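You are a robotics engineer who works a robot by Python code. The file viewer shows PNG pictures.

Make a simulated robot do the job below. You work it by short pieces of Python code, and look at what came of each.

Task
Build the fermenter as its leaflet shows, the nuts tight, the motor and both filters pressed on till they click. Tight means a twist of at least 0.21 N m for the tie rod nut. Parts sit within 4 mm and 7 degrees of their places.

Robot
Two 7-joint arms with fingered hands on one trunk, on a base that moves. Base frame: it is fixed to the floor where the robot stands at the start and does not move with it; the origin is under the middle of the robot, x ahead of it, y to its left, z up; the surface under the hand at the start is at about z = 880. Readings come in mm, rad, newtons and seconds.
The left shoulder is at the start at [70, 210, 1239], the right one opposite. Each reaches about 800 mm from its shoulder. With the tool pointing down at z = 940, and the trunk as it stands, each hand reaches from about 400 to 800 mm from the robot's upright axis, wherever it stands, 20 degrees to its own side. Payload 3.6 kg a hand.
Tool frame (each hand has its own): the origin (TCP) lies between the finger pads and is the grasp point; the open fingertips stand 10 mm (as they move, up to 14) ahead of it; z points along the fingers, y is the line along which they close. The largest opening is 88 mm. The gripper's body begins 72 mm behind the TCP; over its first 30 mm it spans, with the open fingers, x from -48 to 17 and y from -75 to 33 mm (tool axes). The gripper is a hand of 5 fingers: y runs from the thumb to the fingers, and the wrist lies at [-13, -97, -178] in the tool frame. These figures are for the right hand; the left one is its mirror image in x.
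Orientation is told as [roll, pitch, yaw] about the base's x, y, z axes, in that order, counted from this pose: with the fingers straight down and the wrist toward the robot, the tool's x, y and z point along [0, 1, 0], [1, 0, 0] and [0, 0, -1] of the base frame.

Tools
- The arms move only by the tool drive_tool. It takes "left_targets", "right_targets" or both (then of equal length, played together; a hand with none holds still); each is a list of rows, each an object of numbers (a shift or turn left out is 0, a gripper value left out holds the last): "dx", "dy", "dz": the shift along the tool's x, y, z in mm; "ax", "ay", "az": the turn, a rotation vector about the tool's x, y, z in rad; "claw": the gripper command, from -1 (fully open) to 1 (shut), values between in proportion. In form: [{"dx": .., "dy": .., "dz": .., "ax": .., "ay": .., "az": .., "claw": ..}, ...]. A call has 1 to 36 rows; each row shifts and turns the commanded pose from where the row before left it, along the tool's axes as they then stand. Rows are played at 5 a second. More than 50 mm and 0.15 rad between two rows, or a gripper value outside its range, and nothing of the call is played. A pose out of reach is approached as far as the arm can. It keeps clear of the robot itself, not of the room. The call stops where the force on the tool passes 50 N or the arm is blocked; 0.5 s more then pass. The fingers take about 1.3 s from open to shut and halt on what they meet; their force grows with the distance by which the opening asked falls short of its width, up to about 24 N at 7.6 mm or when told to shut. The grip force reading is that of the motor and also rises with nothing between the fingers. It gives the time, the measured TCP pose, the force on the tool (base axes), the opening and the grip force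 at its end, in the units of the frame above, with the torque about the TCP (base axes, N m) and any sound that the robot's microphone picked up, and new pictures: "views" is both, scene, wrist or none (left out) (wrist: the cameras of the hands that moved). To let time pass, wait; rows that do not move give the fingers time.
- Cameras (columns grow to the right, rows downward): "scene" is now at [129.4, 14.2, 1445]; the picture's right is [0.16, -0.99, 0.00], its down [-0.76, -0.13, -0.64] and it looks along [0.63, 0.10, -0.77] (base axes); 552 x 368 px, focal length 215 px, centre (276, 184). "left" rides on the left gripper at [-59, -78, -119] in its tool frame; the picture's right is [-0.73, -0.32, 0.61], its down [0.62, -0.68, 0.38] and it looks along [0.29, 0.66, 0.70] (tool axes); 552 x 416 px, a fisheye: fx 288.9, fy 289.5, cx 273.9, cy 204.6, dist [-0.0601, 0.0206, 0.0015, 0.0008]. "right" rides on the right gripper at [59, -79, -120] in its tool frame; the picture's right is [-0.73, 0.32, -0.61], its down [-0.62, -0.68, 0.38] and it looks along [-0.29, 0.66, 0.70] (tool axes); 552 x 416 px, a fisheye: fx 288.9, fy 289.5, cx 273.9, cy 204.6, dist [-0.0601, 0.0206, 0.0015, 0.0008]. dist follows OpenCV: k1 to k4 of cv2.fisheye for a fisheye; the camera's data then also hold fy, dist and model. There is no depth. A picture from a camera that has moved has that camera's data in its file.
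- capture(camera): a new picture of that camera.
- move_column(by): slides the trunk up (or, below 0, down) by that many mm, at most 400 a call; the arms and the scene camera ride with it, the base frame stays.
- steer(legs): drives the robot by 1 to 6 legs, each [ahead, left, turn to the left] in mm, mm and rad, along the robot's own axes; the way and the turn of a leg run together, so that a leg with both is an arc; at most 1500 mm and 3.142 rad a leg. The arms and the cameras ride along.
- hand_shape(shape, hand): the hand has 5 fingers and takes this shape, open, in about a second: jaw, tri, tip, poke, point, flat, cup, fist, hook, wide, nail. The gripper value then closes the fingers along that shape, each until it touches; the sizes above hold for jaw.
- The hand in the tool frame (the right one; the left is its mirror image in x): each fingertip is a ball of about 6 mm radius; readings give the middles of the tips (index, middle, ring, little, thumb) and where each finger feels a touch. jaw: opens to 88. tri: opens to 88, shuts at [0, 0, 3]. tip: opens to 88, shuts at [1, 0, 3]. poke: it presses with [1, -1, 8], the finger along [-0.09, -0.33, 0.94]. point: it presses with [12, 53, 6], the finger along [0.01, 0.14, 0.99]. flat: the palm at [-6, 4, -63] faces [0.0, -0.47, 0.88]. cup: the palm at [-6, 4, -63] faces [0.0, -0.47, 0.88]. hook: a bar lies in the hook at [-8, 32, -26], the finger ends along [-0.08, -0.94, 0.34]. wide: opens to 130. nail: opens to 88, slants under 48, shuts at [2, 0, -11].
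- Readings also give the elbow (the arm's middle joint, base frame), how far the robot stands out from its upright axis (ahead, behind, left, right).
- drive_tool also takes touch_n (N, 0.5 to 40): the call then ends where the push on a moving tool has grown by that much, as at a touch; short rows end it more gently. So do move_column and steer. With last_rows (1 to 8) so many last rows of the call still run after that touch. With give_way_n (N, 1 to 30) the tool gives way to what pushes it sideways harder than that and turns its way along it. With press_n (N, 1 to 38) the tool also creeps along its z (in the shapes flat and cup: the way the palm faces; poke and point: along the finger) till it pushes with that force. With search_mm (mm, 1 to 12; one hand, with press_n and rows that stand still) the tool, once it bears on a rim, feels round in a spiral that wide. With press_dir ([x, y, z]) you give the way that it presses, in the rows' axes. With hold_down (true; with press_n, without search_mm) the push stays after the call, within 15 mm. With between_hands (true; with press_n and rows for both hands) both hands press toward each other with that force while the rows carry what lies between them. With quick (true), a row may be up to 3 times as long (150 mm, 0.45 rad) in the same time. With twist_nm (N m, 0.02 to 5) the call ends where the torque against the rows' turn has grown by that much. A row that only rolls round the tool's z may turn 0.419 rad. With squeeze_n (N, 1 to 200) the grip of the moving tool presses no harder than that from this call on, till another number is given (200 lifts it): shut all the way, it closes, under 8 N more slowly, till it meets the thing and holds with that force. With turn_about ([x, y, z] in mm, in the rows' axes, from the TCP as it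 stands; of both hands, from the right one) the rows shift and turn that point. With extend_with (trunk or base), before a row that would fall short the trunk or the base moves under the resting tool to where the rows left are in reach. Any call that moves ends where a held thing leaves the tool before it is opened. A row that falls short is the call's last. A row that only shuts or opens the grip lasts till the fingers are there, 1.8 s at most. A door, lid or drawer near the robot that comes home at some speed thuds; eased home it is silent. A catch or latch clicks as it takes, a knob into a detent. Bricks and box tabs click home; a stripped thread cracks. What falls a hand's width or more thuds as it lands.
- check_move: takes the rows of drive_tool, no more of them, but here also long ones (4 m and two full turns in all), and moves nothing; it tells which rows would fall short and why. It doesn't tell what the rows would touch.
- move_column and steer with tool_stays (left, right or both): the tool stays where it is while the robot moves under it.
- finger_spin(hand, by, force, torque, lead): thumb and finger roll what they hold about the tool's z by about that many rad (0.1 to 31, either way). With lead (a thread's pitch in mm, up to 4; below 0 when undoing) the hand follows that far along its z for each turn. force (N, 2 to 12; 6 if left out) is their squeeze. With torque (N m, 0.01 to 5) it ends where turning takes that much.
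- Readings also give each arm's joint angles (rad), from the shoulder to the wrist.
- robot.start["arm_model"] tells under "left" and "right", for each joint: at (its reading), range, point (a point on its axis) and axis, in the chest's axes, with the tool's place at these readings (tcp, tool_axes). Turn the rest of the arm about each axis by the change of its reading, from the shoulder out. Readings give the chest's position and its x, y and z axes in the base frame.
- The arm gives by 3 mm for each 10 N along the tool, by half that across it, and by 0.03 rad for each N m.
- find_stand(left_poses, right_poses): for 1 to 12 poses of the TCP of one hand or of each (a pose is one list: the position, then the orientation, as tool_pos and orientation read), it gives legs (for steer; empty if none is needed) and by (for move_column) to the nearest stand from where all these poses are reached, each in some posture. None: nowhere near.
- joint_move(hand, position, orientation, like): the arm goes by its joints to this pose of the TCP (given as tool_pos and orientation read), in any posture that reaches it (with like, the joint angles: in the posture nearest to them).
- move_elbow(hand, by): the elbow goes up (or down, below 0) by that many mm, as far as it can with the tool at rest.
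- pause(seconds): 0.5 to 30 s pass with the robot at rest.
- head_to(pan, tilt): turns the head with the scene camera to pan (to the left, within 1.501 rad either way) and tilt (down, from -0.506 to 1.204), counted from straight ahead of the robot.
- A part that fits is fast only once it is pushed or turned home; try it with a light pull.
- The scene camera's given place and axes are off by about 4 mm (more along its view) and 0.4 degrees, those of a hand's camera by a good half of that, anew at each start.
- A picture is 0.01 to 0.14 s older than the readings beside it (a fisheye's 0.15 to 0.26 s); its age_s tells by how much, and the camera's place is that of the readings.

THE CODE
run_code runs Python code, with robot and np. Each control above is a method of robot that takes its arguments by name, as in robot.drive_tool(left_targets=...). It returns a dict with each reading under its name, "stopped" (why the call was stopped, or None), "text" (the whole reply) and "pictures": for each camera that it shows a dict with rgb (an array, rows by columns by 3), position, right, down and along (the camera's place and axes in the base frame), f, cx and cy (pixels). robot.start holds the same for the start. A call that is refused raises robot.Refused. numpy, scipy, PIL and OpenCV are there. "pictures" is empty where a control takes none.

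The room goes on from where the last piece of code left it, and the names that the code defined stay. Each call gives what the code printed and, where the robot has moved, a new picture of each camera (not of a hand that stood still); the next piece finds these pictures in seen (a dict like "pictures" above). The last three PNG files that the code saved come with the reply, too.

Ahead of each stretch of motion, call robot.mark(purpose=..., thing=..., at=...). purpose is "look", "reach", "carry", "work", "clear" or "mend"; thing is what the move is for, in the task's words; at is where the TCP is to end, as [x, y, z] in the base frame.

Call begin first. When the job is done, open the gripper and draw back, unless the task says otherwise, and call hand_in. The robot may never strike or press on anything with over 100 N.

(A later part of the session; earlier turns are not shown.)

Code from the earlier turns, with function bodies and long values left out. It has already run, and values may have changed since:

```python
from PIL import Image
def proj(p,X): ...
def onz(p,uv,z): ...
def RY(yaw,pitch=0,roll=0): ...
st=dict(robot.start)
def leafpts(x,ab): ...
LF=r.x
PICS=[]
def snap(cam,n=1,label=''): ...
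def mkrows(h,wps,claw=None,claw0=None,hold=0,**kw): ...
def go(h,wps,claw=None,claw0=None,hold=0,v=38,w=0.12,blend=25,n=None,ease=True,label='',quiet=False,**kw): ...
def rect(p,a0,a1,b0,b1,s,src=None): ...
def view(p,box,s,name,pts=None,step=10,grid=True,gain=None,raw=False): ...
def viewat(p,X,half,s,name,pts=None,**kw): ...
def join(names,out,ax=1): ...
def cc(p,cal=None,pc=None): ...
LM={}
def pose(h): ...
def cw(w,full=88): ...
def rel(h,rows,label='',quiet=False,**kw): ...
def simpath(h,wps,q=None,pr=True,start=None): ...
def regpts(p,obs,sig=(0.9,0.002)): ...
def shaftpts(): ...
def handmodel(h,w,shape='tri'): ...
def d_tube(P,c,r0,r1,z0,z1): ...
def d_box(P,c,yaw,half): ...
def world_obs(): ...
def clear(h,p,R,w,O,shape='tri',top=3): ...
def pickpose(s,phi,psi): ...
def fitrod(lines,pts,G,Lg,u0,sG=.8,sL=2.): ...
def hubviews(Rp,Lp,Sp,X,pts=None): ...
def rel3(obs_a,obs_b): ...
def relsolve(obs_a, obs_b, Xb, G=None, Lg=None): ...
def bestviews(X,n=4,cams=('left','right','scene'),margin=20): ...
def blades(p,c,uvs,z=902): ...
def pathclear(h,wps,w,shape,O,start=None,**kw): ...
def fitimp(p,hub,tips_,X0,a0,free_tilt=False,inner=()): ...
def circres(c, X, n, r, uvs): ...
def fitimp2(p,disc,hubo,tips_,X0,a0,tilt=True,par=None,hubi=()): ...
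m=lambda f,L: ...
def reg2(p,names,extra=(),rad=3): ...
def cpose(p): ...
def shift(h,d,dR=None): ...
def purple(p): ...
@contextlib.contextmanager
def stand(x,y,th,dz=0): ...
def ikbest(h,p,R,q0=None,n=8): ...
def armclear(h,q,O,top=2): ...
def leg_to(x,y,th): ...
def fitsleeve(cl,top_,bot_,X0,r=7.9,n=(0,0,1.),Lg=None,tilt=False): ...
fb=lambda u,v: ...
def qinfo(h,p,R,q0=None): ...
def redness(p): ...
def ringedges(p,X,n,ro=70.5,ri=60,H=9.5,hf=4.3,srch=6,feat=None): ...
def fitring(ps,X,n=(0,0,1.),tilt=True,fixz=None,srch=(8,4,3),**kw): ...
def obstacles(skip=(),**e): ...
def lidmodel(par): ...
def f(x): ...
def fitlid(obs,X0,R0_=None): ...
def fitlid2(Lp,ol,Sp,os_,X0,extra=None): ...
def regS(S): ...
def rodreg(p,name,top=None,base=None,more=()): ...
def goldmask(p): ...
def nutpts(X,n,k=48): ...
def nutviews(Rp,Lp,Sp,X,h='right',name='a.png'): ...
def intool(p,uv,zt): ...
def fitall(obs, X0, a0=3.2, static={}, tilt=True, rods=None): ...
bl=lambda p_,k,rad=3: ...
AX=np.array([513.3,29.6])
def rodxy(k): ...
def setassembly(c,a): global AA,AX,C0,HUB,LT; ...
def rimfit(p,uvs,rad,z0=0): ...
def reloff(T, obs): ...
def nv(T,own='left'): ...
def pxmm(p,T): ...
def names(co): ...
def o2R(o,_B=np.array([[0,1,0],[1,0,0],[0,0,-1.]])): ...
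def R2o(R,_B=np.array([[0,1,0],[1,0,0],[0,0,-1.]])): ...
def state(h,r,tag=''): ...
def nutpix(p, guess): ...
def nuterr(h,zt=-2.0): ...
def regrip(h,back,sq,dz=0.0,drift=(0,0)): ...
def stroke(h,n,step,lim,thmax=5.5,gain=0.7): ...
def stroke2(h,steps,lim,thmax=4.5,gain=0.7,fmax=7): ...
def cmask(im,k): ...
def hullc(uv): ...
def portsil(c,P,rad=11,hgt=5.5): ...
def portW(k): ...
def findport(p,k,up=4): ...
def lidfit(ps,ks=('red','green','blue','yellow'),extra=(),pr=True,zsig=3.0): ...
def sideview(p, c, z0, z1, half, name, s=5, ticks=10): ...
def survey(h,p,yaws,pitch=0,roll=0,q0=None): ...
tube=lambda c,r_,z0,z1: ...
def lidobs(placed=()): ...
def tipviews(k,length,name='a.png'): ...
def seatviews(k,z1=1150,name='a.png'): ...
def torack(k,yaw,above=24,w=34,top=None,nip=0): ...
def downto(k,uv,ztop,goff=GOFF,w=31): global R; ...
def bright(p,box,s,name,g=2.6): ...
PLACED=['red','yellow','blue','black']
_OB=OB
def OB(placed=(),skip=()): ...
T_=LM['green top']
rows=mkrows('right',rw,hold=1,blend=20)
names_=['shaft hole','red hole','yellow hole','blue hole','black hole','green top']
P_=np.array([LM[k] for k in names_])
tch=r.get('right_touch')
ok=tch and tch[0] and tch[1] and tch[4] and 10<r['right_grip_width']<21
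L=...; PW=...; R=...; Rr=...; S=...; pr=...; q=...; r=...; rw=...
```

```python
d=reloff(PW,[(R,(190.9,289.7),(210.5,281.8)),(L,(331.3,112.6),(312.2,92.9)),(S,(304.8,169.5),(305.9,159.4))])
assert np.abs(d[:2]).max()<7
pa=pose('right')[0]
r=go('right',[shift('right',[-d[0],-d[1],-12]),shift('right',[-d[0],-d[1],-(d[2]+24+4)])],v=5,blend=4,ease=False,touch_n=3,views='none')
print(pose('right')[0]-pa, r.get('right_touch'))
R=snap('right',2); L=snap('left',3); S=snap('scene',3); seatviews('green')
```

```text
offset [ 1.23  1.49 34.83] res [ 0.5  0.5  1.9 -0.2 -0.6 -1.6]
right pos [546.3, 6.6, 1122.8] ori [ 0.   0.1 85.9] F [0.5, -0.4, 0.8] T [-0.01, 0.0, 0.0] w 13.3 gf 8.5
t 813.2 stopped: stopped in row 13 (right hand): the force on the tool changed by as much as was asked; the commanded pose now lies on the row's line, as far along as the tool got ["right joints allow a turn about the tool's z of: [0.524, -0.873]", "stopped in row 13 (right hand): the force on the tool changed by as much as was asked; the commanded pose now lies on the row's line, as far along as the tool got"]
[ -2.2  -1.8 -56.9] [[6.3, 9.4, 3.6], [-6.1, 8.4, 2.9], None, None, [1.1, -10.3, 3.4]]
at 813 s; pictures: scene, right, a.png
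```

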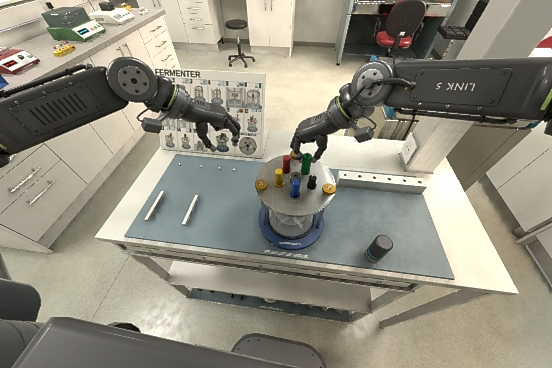

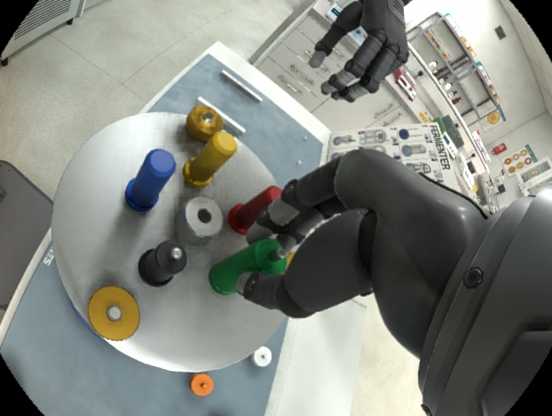

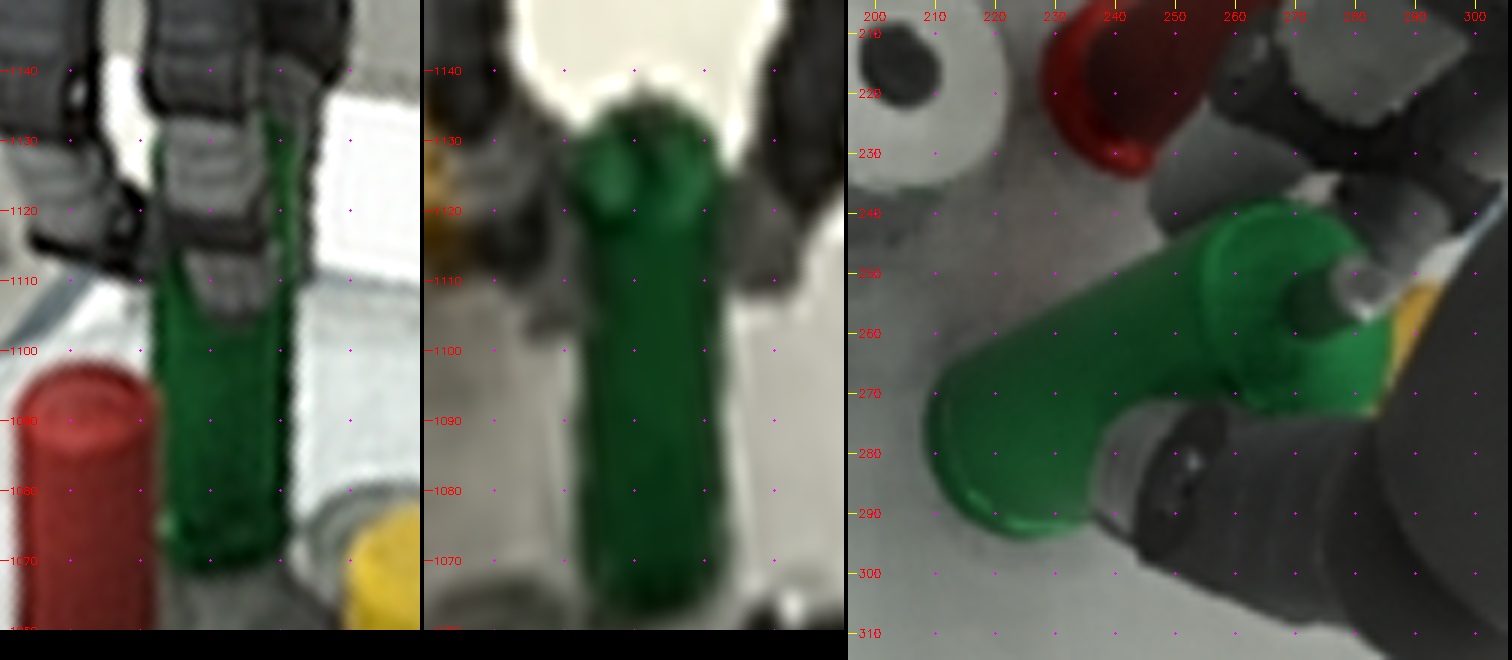

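```python
PLACED=['red','yellow','blue','black','green']
MT=LM['motor top']; bv=bestviews(MT-[0,0,45],14,margin=45); print(bv)
def elev(p,X_): c=cc(p)['position']; return np.degrees(np.arctan2(c[2]-X_[2],np.linalg.norm(c[:2]-X_[:2])))
cand=sorted([(b[0]/np.cos(np.radians(elev(PICS[b[1]],MT-[0,0,45]))),b[1]) for b in bestviews(MT-[0,0,45],200,margin=45)])[:4]; print(cand)
nm=[]
for j,(s_,i) in enumerate(cand):
    print(i,PICS[i]['cam'],sideview(PICS[i],MT,865,1000,32,f'a{j}.png',s=6)); nm.append(f'a{j}.png')
join(nm,'a.png')
print(LF)
```

```text
[(np.float64(0.39), 108, 'right', 94, 333, True), (np.float64(0.4), 110, 'right', 94, 332, True), (np.float64(0.46), 104, 'right', 108, 334, True), (np.float64(0.84), 147, 'right', 211, 45, True), (np.float64(0.86), 142, 'right', 209, 57, True), (np.float64(1.12), 111, 'right', 132, 348, True), (np.float64(1.12), 114, 'right', 132, 348, True), (np.float64(1.22), 50, 'left', 377, 68, True), (np.float64(1.23), 51, 'left', 379, 69, True), (np.float64(1.27), 141, 'left', 459, 122, True), (np.float64(1.3), 115, 'left', 450, 123, True), (np.float64(1.32), 10, 'right', 45, 345, True), (np.float64(1.32), 14, 'right', 45, 345, True), (np.float64(1.32), 23, 'right', 45, 346, True)]
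[(np.float64(0.9673111677785681), 147), (np.float64(1.0134128040080124), 142), (np.float64(1.7020372562882777), 141), (np.float64(1.7594999153291115), 115)]
147 right 29.29200942456856
142 right 31.52246893330143
141 left 41.49184270388688
115 left 42.127260753390004
[758.06 611.12   0.05   0.53 423.45 302.77]
at 813 s; pictures: a.png
```

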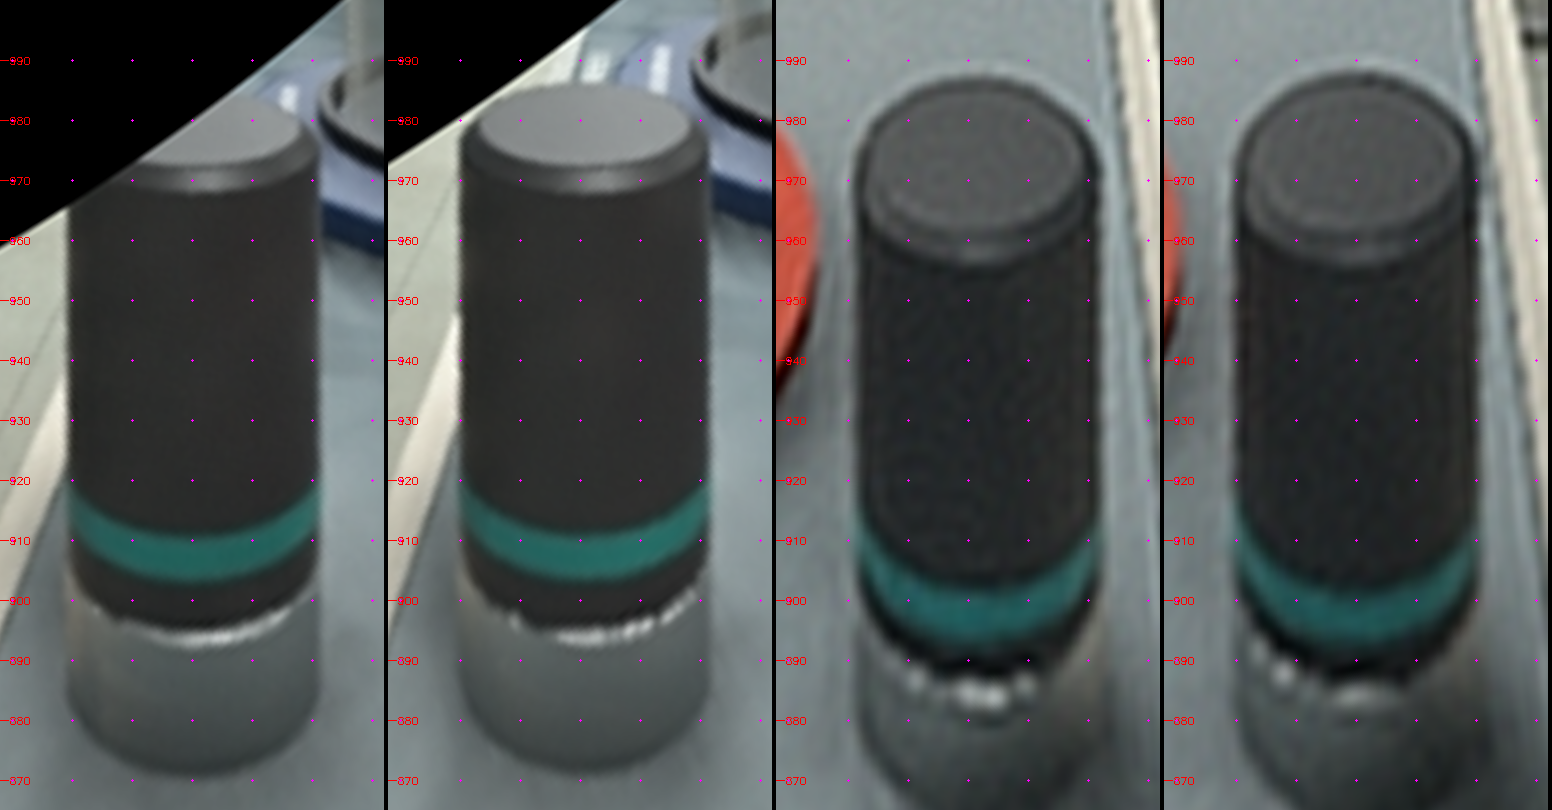

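```python
q0=np.array(st['right_joint angles'])
print(survey('right',[442,-208,968],(40,50,60,70,80,90,100),q0=q0))
print(survey('right',[442,-208,1100],(40,50,60,70,80,90,100),q0=q0))
print(survey('right',[513,29,1232],(70,80,90,100,110),q0=q0))
print(survey('right',[513,29,1156],(70,80,90,100,110),q0=q0))
for y in (60,70,80):
    print(qinfo('right',np.array([442,-208,968.]),RY(y),q0)[1], clear('right',np.array([442,-208,968.]),RY(y),56,OB(PLACED,skip=['motor'])))
for y in (80,90,100,110):
    print(y,clear('right',np.r_[AX,1156.],RY(y),52,OB(PLACED,skip=['motor'])))
bl=bestviews(leafpts(LF,[(0.3,0.15)])[0],6,margin=60); print(bl)
for j,b in enumerate(bl[:2]):
    Image.fromarray(rect(cc(PICS[b[1]]),0.0,0.85,0.0,0.36,4.5)).save(f'b{j}.png')
join(['b0.png','b1.png'],'b.png',ax=0)
```

```text
40:X 50:0.00/j7 60:0.02/j7 70:0.10/j3 80:0.19/j3 90:0.27/j3 100:0.33/j3
40:X 50:X 60:0.06/j7 70:0.30/j4 80:0.36/j4 90:0.40/j6 100:0.32/j6
70:0.09/j7 80:0.30/j7 90:0.47/j6 100:0.34/j6 110:0.21/j6
70:0.09/j7 80:0.29/j7 90:0.51/j7 100:0.50/j6 110:0.36/j6
[ 1.83  1.28 -2.3   2.2  -1.7   0.5   2.98] err 0.0 margin 0.02 j7 [(102.9, 'rod right top', [8, 48, -32]), (112.5, 'lid', [8, 48, -32]), (116.9, 'base', [8, 43, -7])]
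[ 1.97  1.2  -2.47  2.13 -1.34  0.46  2.55] err 0.0 margin 0.10 j3 [(102.2, 'rod right top', [-7, 50, -32]), (112.0, 'lid', [-7, 50, -32]), (117.1, 'base', [8, 43, -7])]
[ 1.9   1.18 -2.37  2.07 -1.13  0.57  2.23] err 0.0 margin 0.19 j3 [(101.1, 'rod right top', [-7, 50, -32]), (111.0, 'lid', [-7, 50, -32]), (116.8, 'nut right', [-7, 50, -32])]
80 [(29.8, 'in yellow', [7, 32, 1]), (30.3, 'in red', [-7, 32, 1]), (33.8, 'in green', [0, -32, 2])]
90 [(29.1, 'in yellow', [7, 32, 1]), (29.7, 'in green', [0, -32, 2]), (31.9, 'nip green', [0, -32, 2])]
100 [(25.7, 'in green', [0, -32, 2]), (27.0, 'nip green', [0, -32, 2]), (29.0, 'in yellow', [7, 32, 1])]
110 [(22.1, 'nip green', [0, -32, 2]), (22.2, 'in green', [0, -32, 2]), (29.0, 'in yellow', [7, 32, 1])]
[(np.float64(0.98), 233, 'left', 129, 273, True), (np.float64(0.99), 232, 'left', 132, 274, True), (np.float64(1.04), 107, 'left', 98, 291, True), (np.float64(1.04), 109, 'left', 98, 291, True), (np.float64(1.04), 230, 'left', 158, 280, True), (np.float64(1.11), 215, 'left', 116, 269, True)]
at 813 s; pictures: b.png
```

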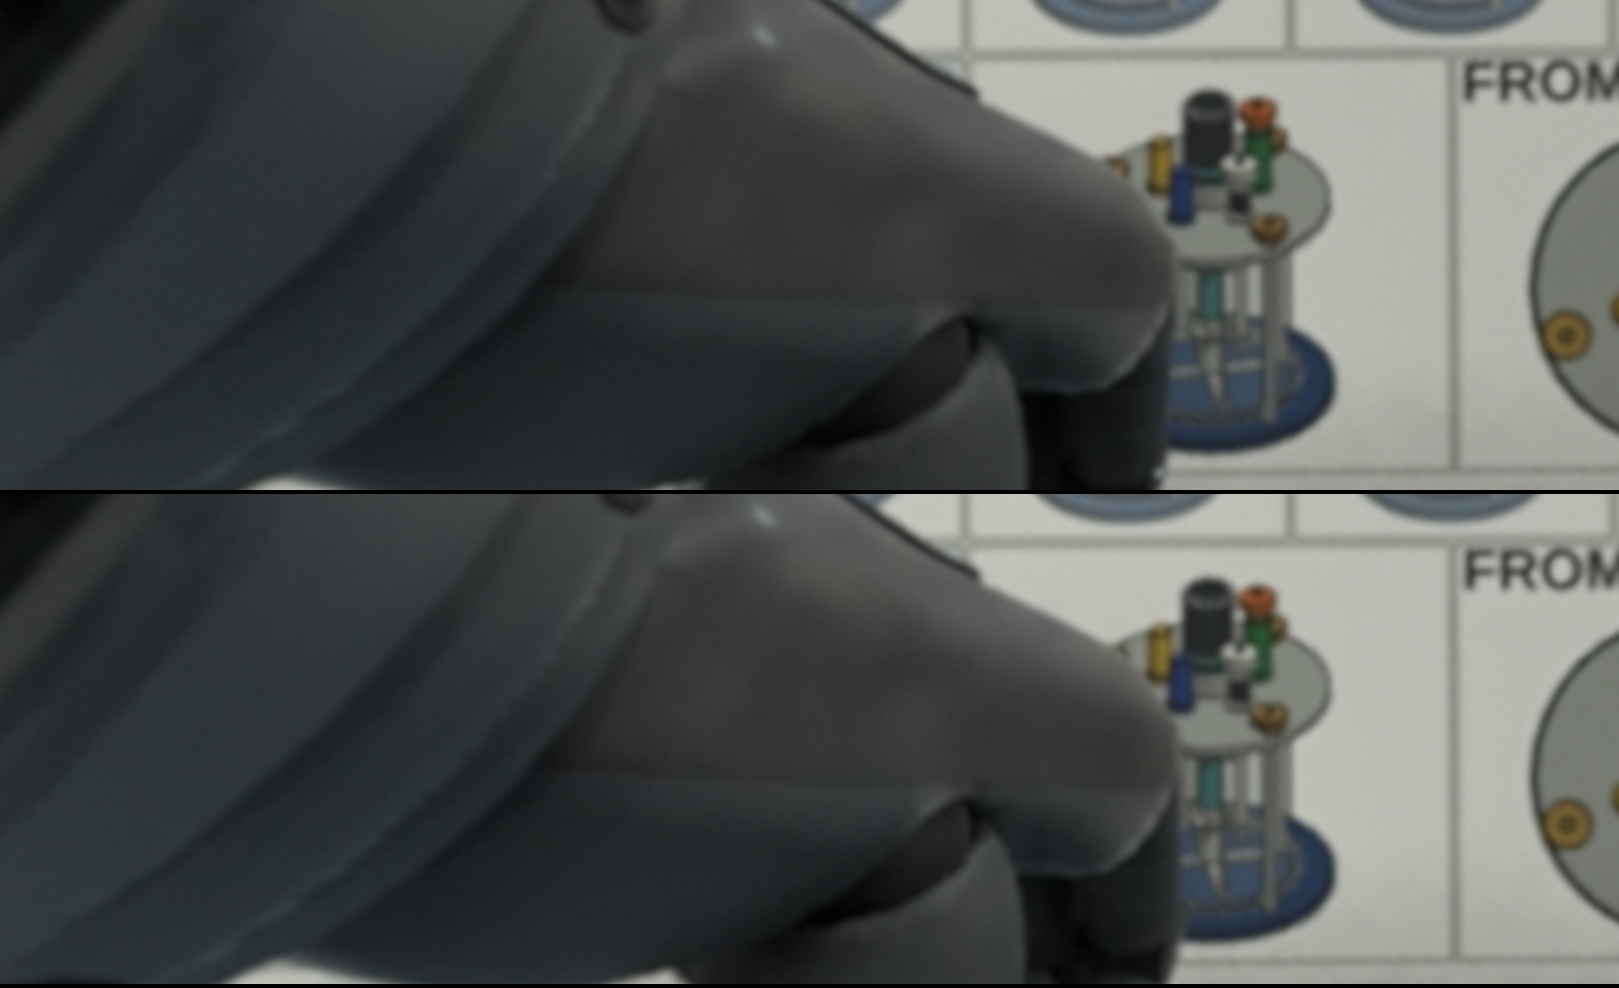

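```python
robot.mark(purpose='clear',thing='green condenser',at=[546,7,1165])
r=rel('right',[dict(claw=cw(27))],views='none',quiet=True)
pr,Rr=pose('right'); robot.mark(purpose='reach',thing='motor',at=[442,-208,968])
rw=[(pr+[0,0,42],Rr),(np.array([480,-140,1150.]),RY(92)),(np.array([MT[0],MT[1],1050.]),RY(95)),(np.array([MT[0],MT[1],1003.]),RY(95))]
pathclear('right',rw,40,'tri',OB(PLACED)); q=simpath('right',rw,pr=False); print(q.round(2))
rows=mkrows('right',rw,hold=1,blend=20)
for i,row in enumerate(rows[:-1]): row['claw']=cw(27+ (60-27)*min(1,max(0,(i-3)/5)))
r=rel('right',rows,views='none')
R=snap('right',3); S=snap('scene',3); L=snap('left',2)
view(R,(176,205,316,335),6,'a1.png',np.array([MT,MT-[0,0,88]])); viewat(S,MT-[0,0,30],30,12,'a2.png',np.array([MT,MT-[0,0,88]])); join(['a1.png','a2.png'],'a.png'); print(cpose(R)[0])
```

```text
in red (6.9, 0, [546, 7, 1127], [8, 36, -6])
   in green (8.6, 0, [546, 7, 1127], [-7, 26, 2])
   nip green (15.8, 3, [545, 5, 1148], [-7, 26, 2])
   motor (19.7, 48, [442, -208, 1003], [0, -26, 2])
   lidhub (28.0, 0, [546, 7, 1127], [7, 26, 2])
[ 1.89  1.17 -2.23  2.01 -0.97  0.83  1.95]
right pos [442.3, -207.4, 1003.8] ori [-0.2  0.1 95.2] F [-0.2, 0.1, -0.6] T [0.01, 0.0, 0.01] w 57.4 gf 0.1
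t 818.5 stopped: None ["right joints allow a turn about the tool's z of: [0.524, -5.411]"]
[ 442.84 -208.81 1004.03]
at 818 s; pictures: scene, right, a.png
```

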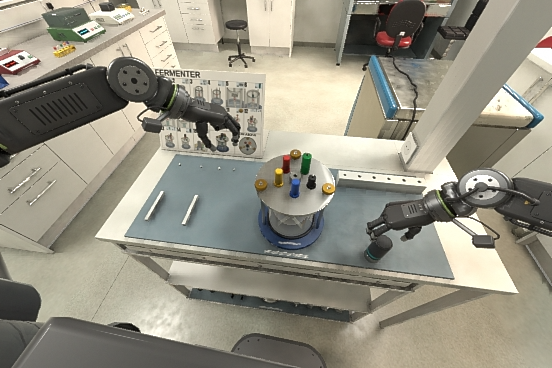

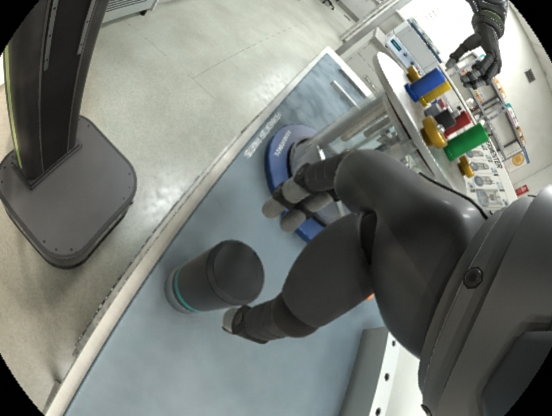

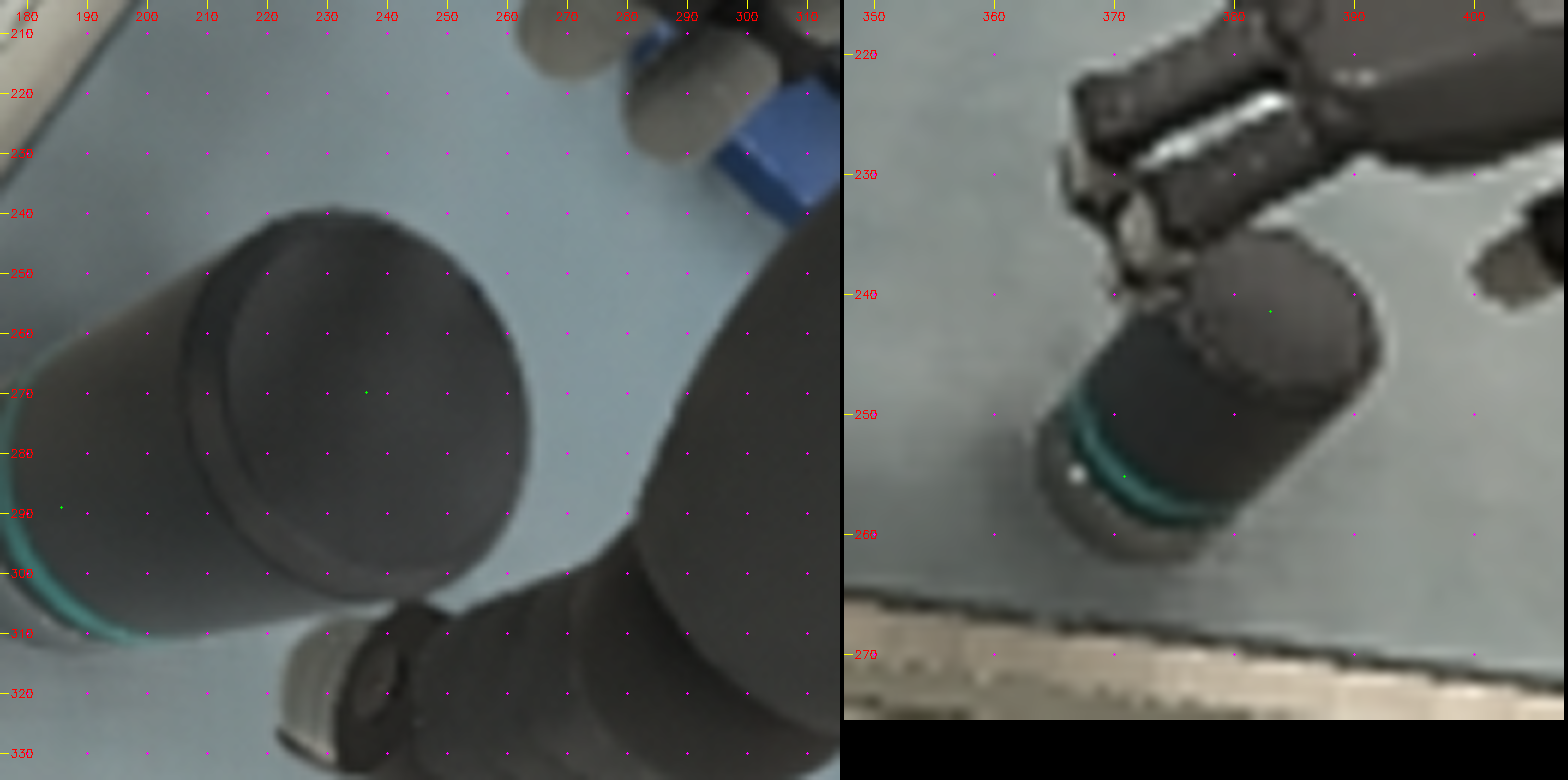

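```python
xm=rimfit(R,[(205.8,268),(208.3,253),(219,242),(231,239.2),(247,244),(259,258),(263.6,276),(260,292),(250,302.3),(235,304.3),(221,298.5),(210,285)],20.7,30)
pc,Rc=cpose(R); print(onz(cc(R),(238.3,270.5),976.5))
downto('motor',(238.3,270.5),976.5,np.array([0.3,0.0,-10.0]),w=55)
pc,Rc=cpose(R); view(R,(186,195,326,335),6,'a.png',np.array([pc+Rc@np.array([0.3,0,-10])]))
```

```text
tool [ 0.94 -0.73 26.83] rms 0.15 world [ 442.1 -209.6  977.2]
[ 443.15 -207.85  976.5 ]
[ 442.84 -208.81 1004.03] [ 443.15 -207.85  976.5 ] [  0.65   0.98 -37.53]
right pos [443.1, -207.5, 966.1] ori [-0.1  0.1 95.3] F [0.2, 0.3, 0.2] T [-0.02, -0.02, 0.0] w 53.8 gf 0.0
t 819.8 stopped: None ["right joints allow a turn about the tool's z of: [0.524, -5.411]"]
[ 443.13 -209.1   967.65] [[274.5  256.13]]
at 820 s; pictures: scene, right, a.png
```

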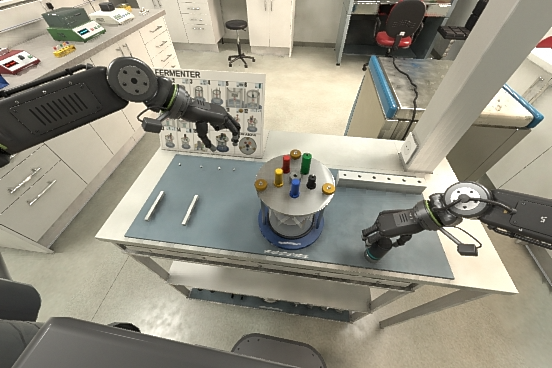

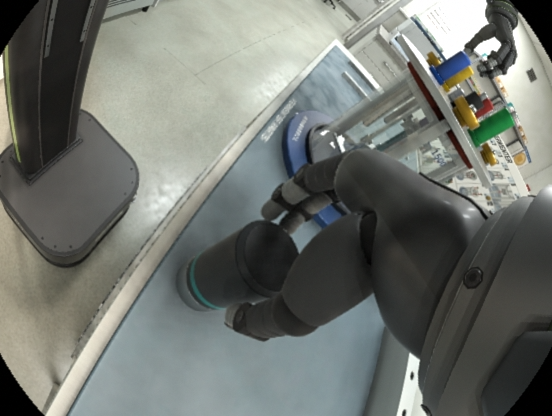

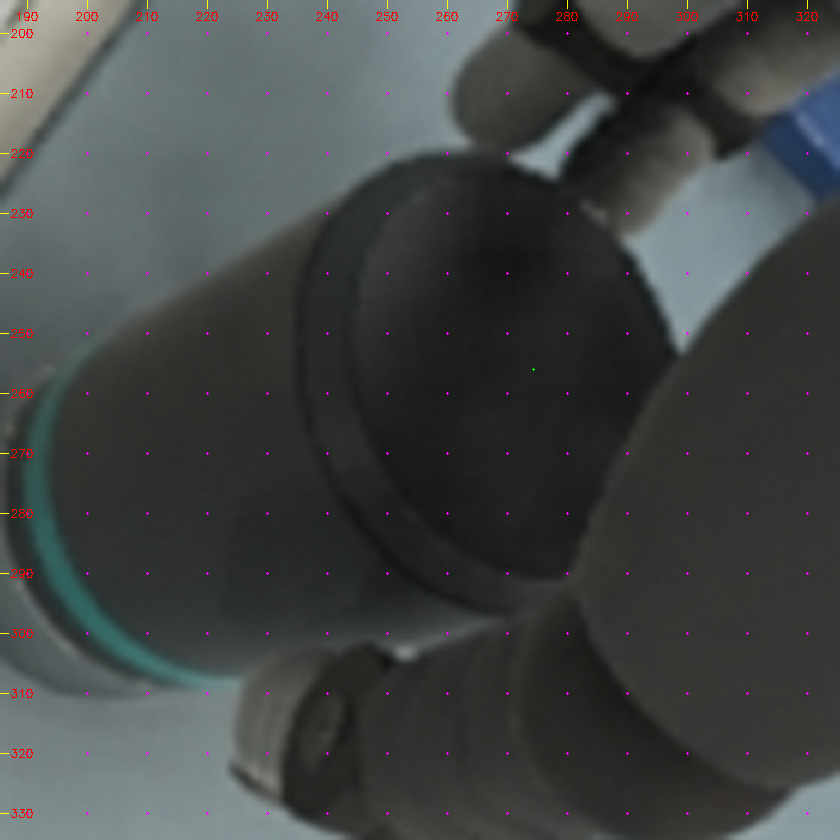

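```python
xm=rimfit(R,[(235,250),(238,235),(247,224),(259,219.5),(275,222.5),(290,235),(298,252),(237,266),(245,282),(257,293),(268,297)],20.7,-6)
e=xm[:2]-[0.2,0]; print(e)
r=rel('right',[dict(dx=float(np.clip(e[0],-2.5,2.5)),dy=float(np.clip(e[1],-2.5,2.5)),claw=cw(50)),dict(claw=1),dict()],squeeze_n=18,views='none',quiet=True); state('right',r,'closed'); tch=r.get('right_touch'); print(tch,r['right_gripper_force'])
R=snap('right',2); Rm0=R; view(R,(176,195,316,335),6,'a.png')
```

```text
tool [  2.26  -2.39 -10.01] rms 0.14 world [ 441.1 -211.7  977.7]
[ 2.06 -2.39]
closed yaw 95.3 p [ 442.9 -208.2  965.3] Ftool [0.5 0.4 0.3] Tz -0.01 w 33.5 idx [ 6.3 24.2  2.9] mid [-8.6 23.9  2.9] th [ -0.8 -22.3   2.2] 
[[6.3, 20.6, 2.3], [-7.2, 21.1, 2.2], None, None, [-1.0, -20.1, 1.9]] 18.4
at 822 s; pictures: scene, right, a.png
```

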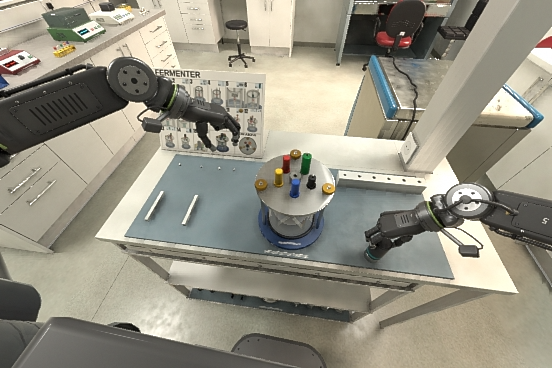

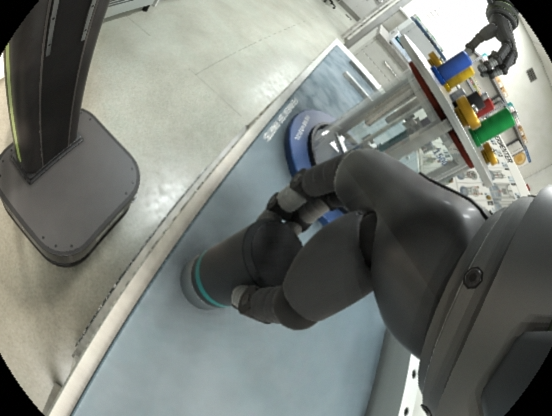

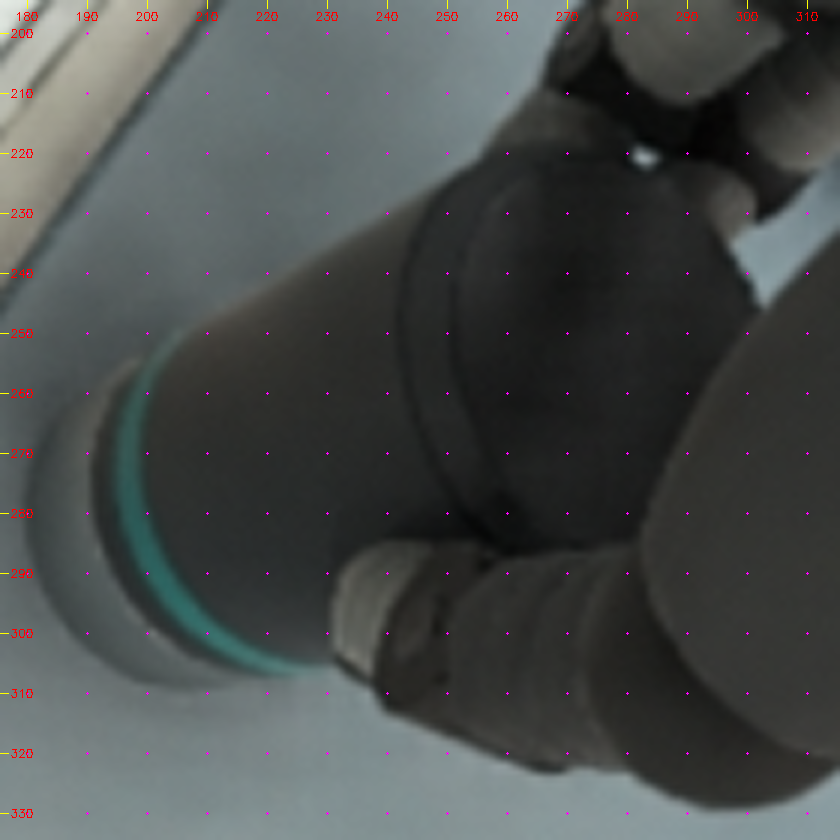

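```python
robot.mark(purpose='carry',thing='motor',at=[513,29,1155])
pr,Rr=pose('right')
rw=[(pr+[0,0,60],Rr),(np.array([462,-150,1205.]),RY(93)),(np.array([500,-15,1230.]),RY(92)),(np.array([AX[0],AX[1],1226.]),RY(92)),(np.array([AX[0],AX[1],1204.]),RY(92))]
r=go('right',rw,v=32,blend=16,hold=3,views='none'); print(r.get('right_mean force'),r['right_fingertips'],r.get('right_touch'))
R=snap('right',3); L=snap('left',3); S=snap('scene',3); print(cpose(R)[0])
HW=np.r_[AX,1094.6]
view(R,(146,215,286,335),6,'a1.png',np.array([HW])); sideview(L,HW,1060,1220,45,'a2.png',s=5); sideview(S,HW,1060,1220,45,'a3.png',s=5); join(['a1.png','a2.png','a3.png'],'a.png')
```

```text
right pos [513.6, 28.4, 1205.5] ori [ 0.1 -0.1 92.1] F [-0.3, -0.5, -3.2] T [0.0, -0.02, -0.01] w 32.6 gf 18.1
t 826.3 stopped: None ["right joints allow a turn about the tool's z of: [0.698, -0.698]"]
[0.08, -0.01, -3.56] [[7.3, 23.7, 2.8], [-8.6, 23.9, 2.9], [-20.6, -3.6, -55.1], [-31.0, -5.4, -58.6], [-0.8, -22.3, 2.2]] [[6.2, 20.5, 3.4], [-8.9, 21.2, 3.0], None, None, [-0.7, -19.9, 1.9]]
[ 512.26   28.08 1206.64]
at 826 s; pictures: scene, right, a.png
```

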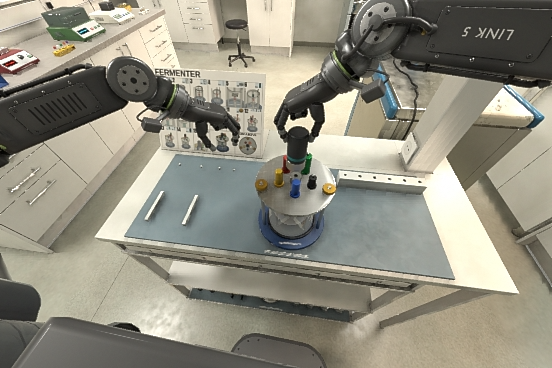

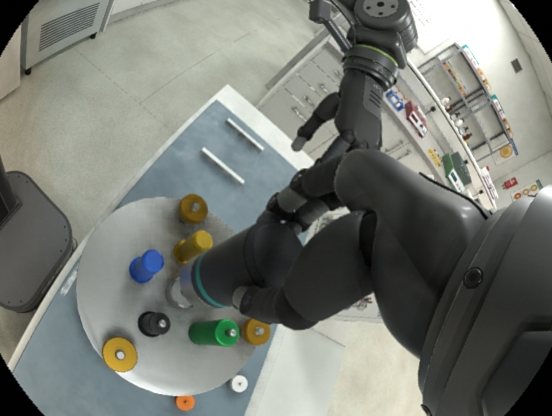

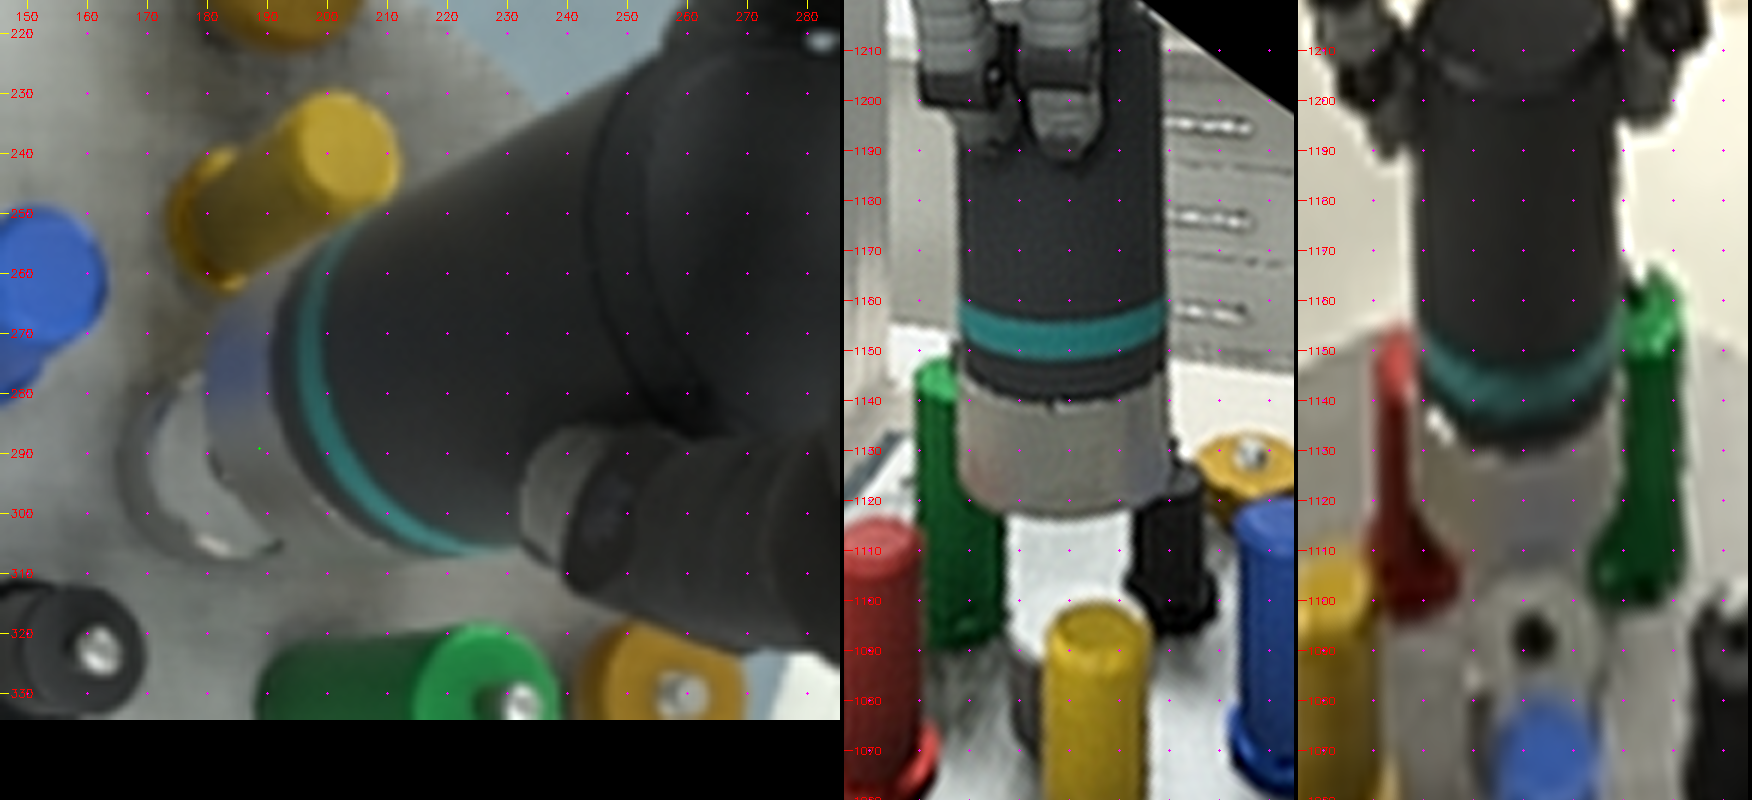

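```python
sideview(L,HW,1060,1160,36,'a2.png',s=9); sideview(S,HW,1060,1160,36,'a3.png',s=9); join(['a2.png','a3.png'],'a.png')
view(R,(160,255,230,320),13,'b.png')
for p in (L,S):
    d_=HW[:2]-cc(p)['position'][:2]; d_/=np.linalg.norm(d_); print([d_[1],-d_[0]])
```

```text
[np.float64(-0.9414451264896582), np.float64(-0.3371662406126561)]
[np.float64(0.05462806560490078), np.float64(-0.9985067723597406)]
at 826 s; pictures: a.png, b.png
```

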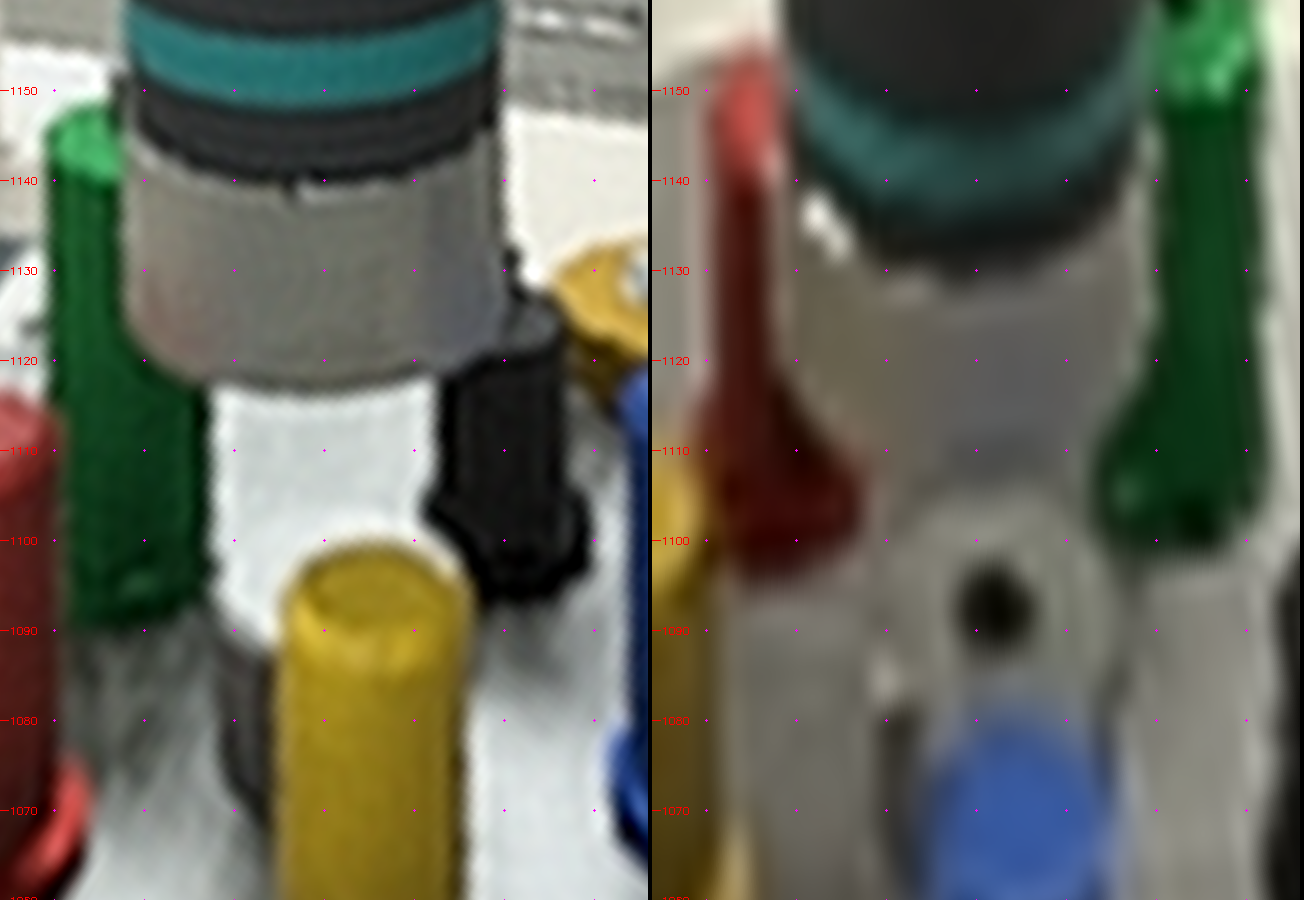

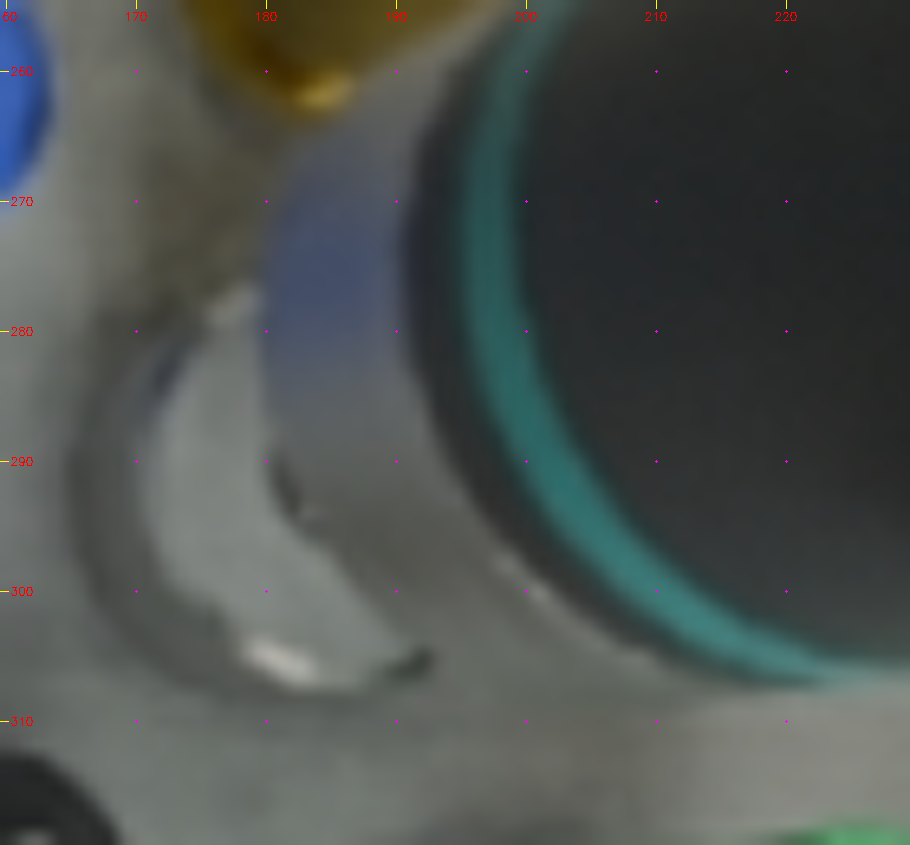

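```python
pa=pose('right')[0]
r=go('right',[shift('right',[-1.3,-3.1,-12]),shift('right',[-1.3,-3.1,-56])],v=4.5,blend=4,ease=False,touch_n=6,views='none')
print(pose('right')[0]-pa, r.get('right_touch'))
R=snap('right',2); L=snap('left',3); S=snap('scene',3)
def motorviews(name='a.png'):
    sideview(L,HW,1060,1185,36,'a2.png',s=7); sideview(S,HW,1060,1185,36,'a3.png',s=7); view(R,(156,215,276,335),7,'a1.png'); join(['a1.png','a2.png','a3.png'],name)
motorviews(); print(cpose(R)[0])
```

```text
right pos [510.7, 25.7, 1151.6] ori [ 0.   0.  92.1] F [-1.5, 1.3, -3.4] T [-0.02, 0.05, 0.0] w 32.6 gf 18.0
t 829.8 stopped: stopped in row 13 (right hand): the force on the tool changed by as much as was asked; the commanded pose now lies on the row's line, as far along as the tool got ["right joints allow a turn about the tool's z of: [0.698, -0.873]", 'heard: snap', "stopped in row 13 (right hand): the force on the tool changed by as much as was asked; the commanded pose now lies on the row's line, as far along as the tool got"]
[ -2.9  -2.7 -53.9] [[6.2, 19.9, 3.0], [-8.5, 20.9, 2.3], None, None, [-0.8, -20.0, 1.7]]
[ 510.35   24.9  1152.77]
at 830 s; pictures: scene, right, a.png
```

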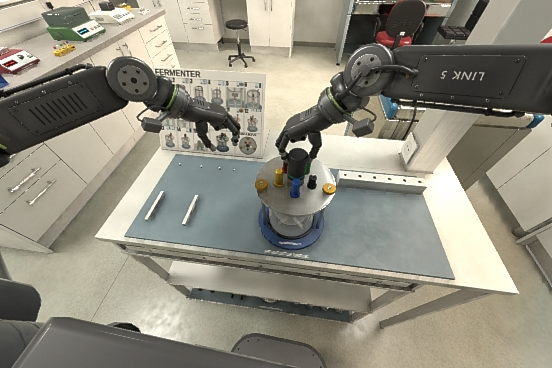

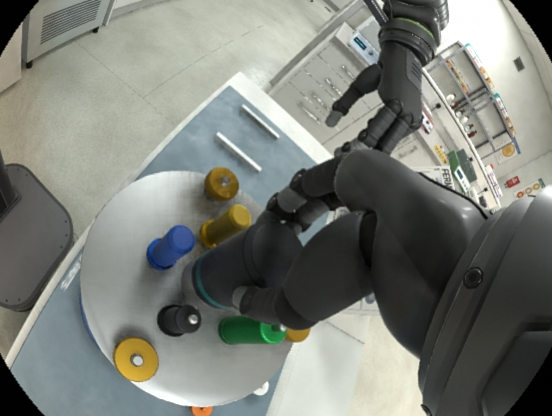

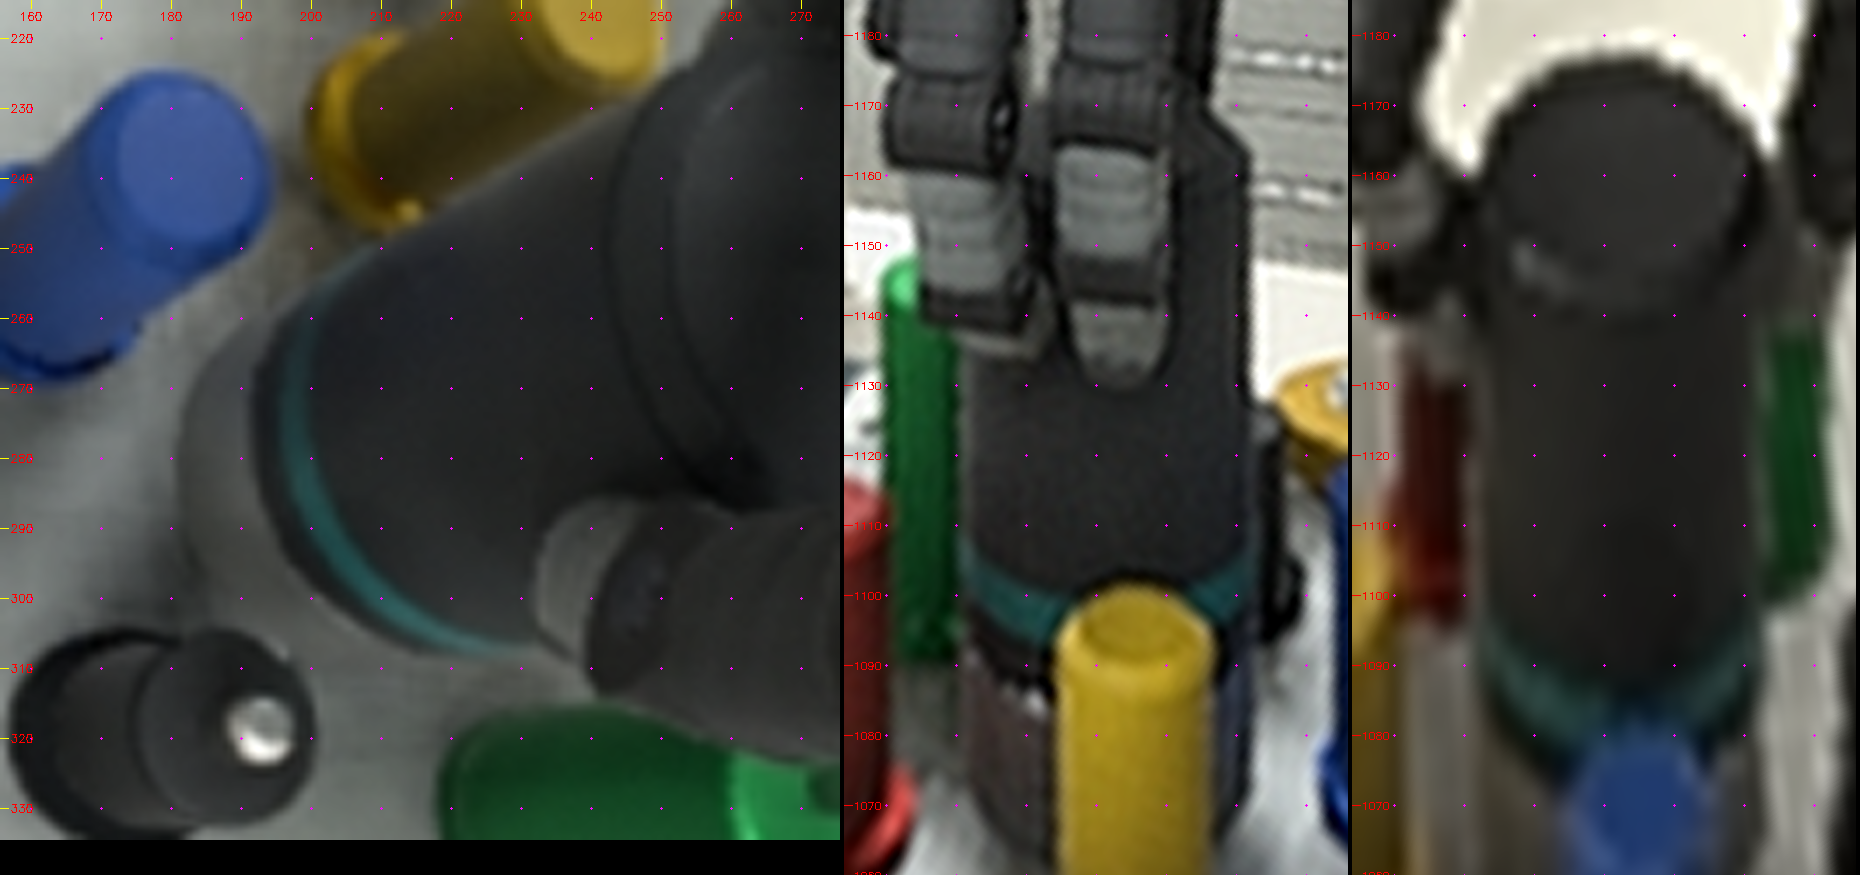

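```python
robot.mark(purpose='work',thing='motor',at=[511,26,1153])
pa=pose('right')[0]
r=rel('right',[dict(dz=-1.0),dict(dz=-0.8),dict(),dict(),dict()],views='none'); print(r.get('right_mean force'),pose('right')[0]-pa)
```

```text
right pos [510.8, 25.6, 1151.9] ori [ 0.1  0.  92.2] F [-2.8, 2.5, -5.7] T [0.04, -0.01, -0.02] w 32.6 gf 18.0
t 830.8 stopped: None ["right joints allow a turn about the tool's z of: [0.698, -0.873]"]
[-2.5, 1.68, -6.0] [ 0.1 -0.1  0.3]
at 831 s; pictures: scene
```

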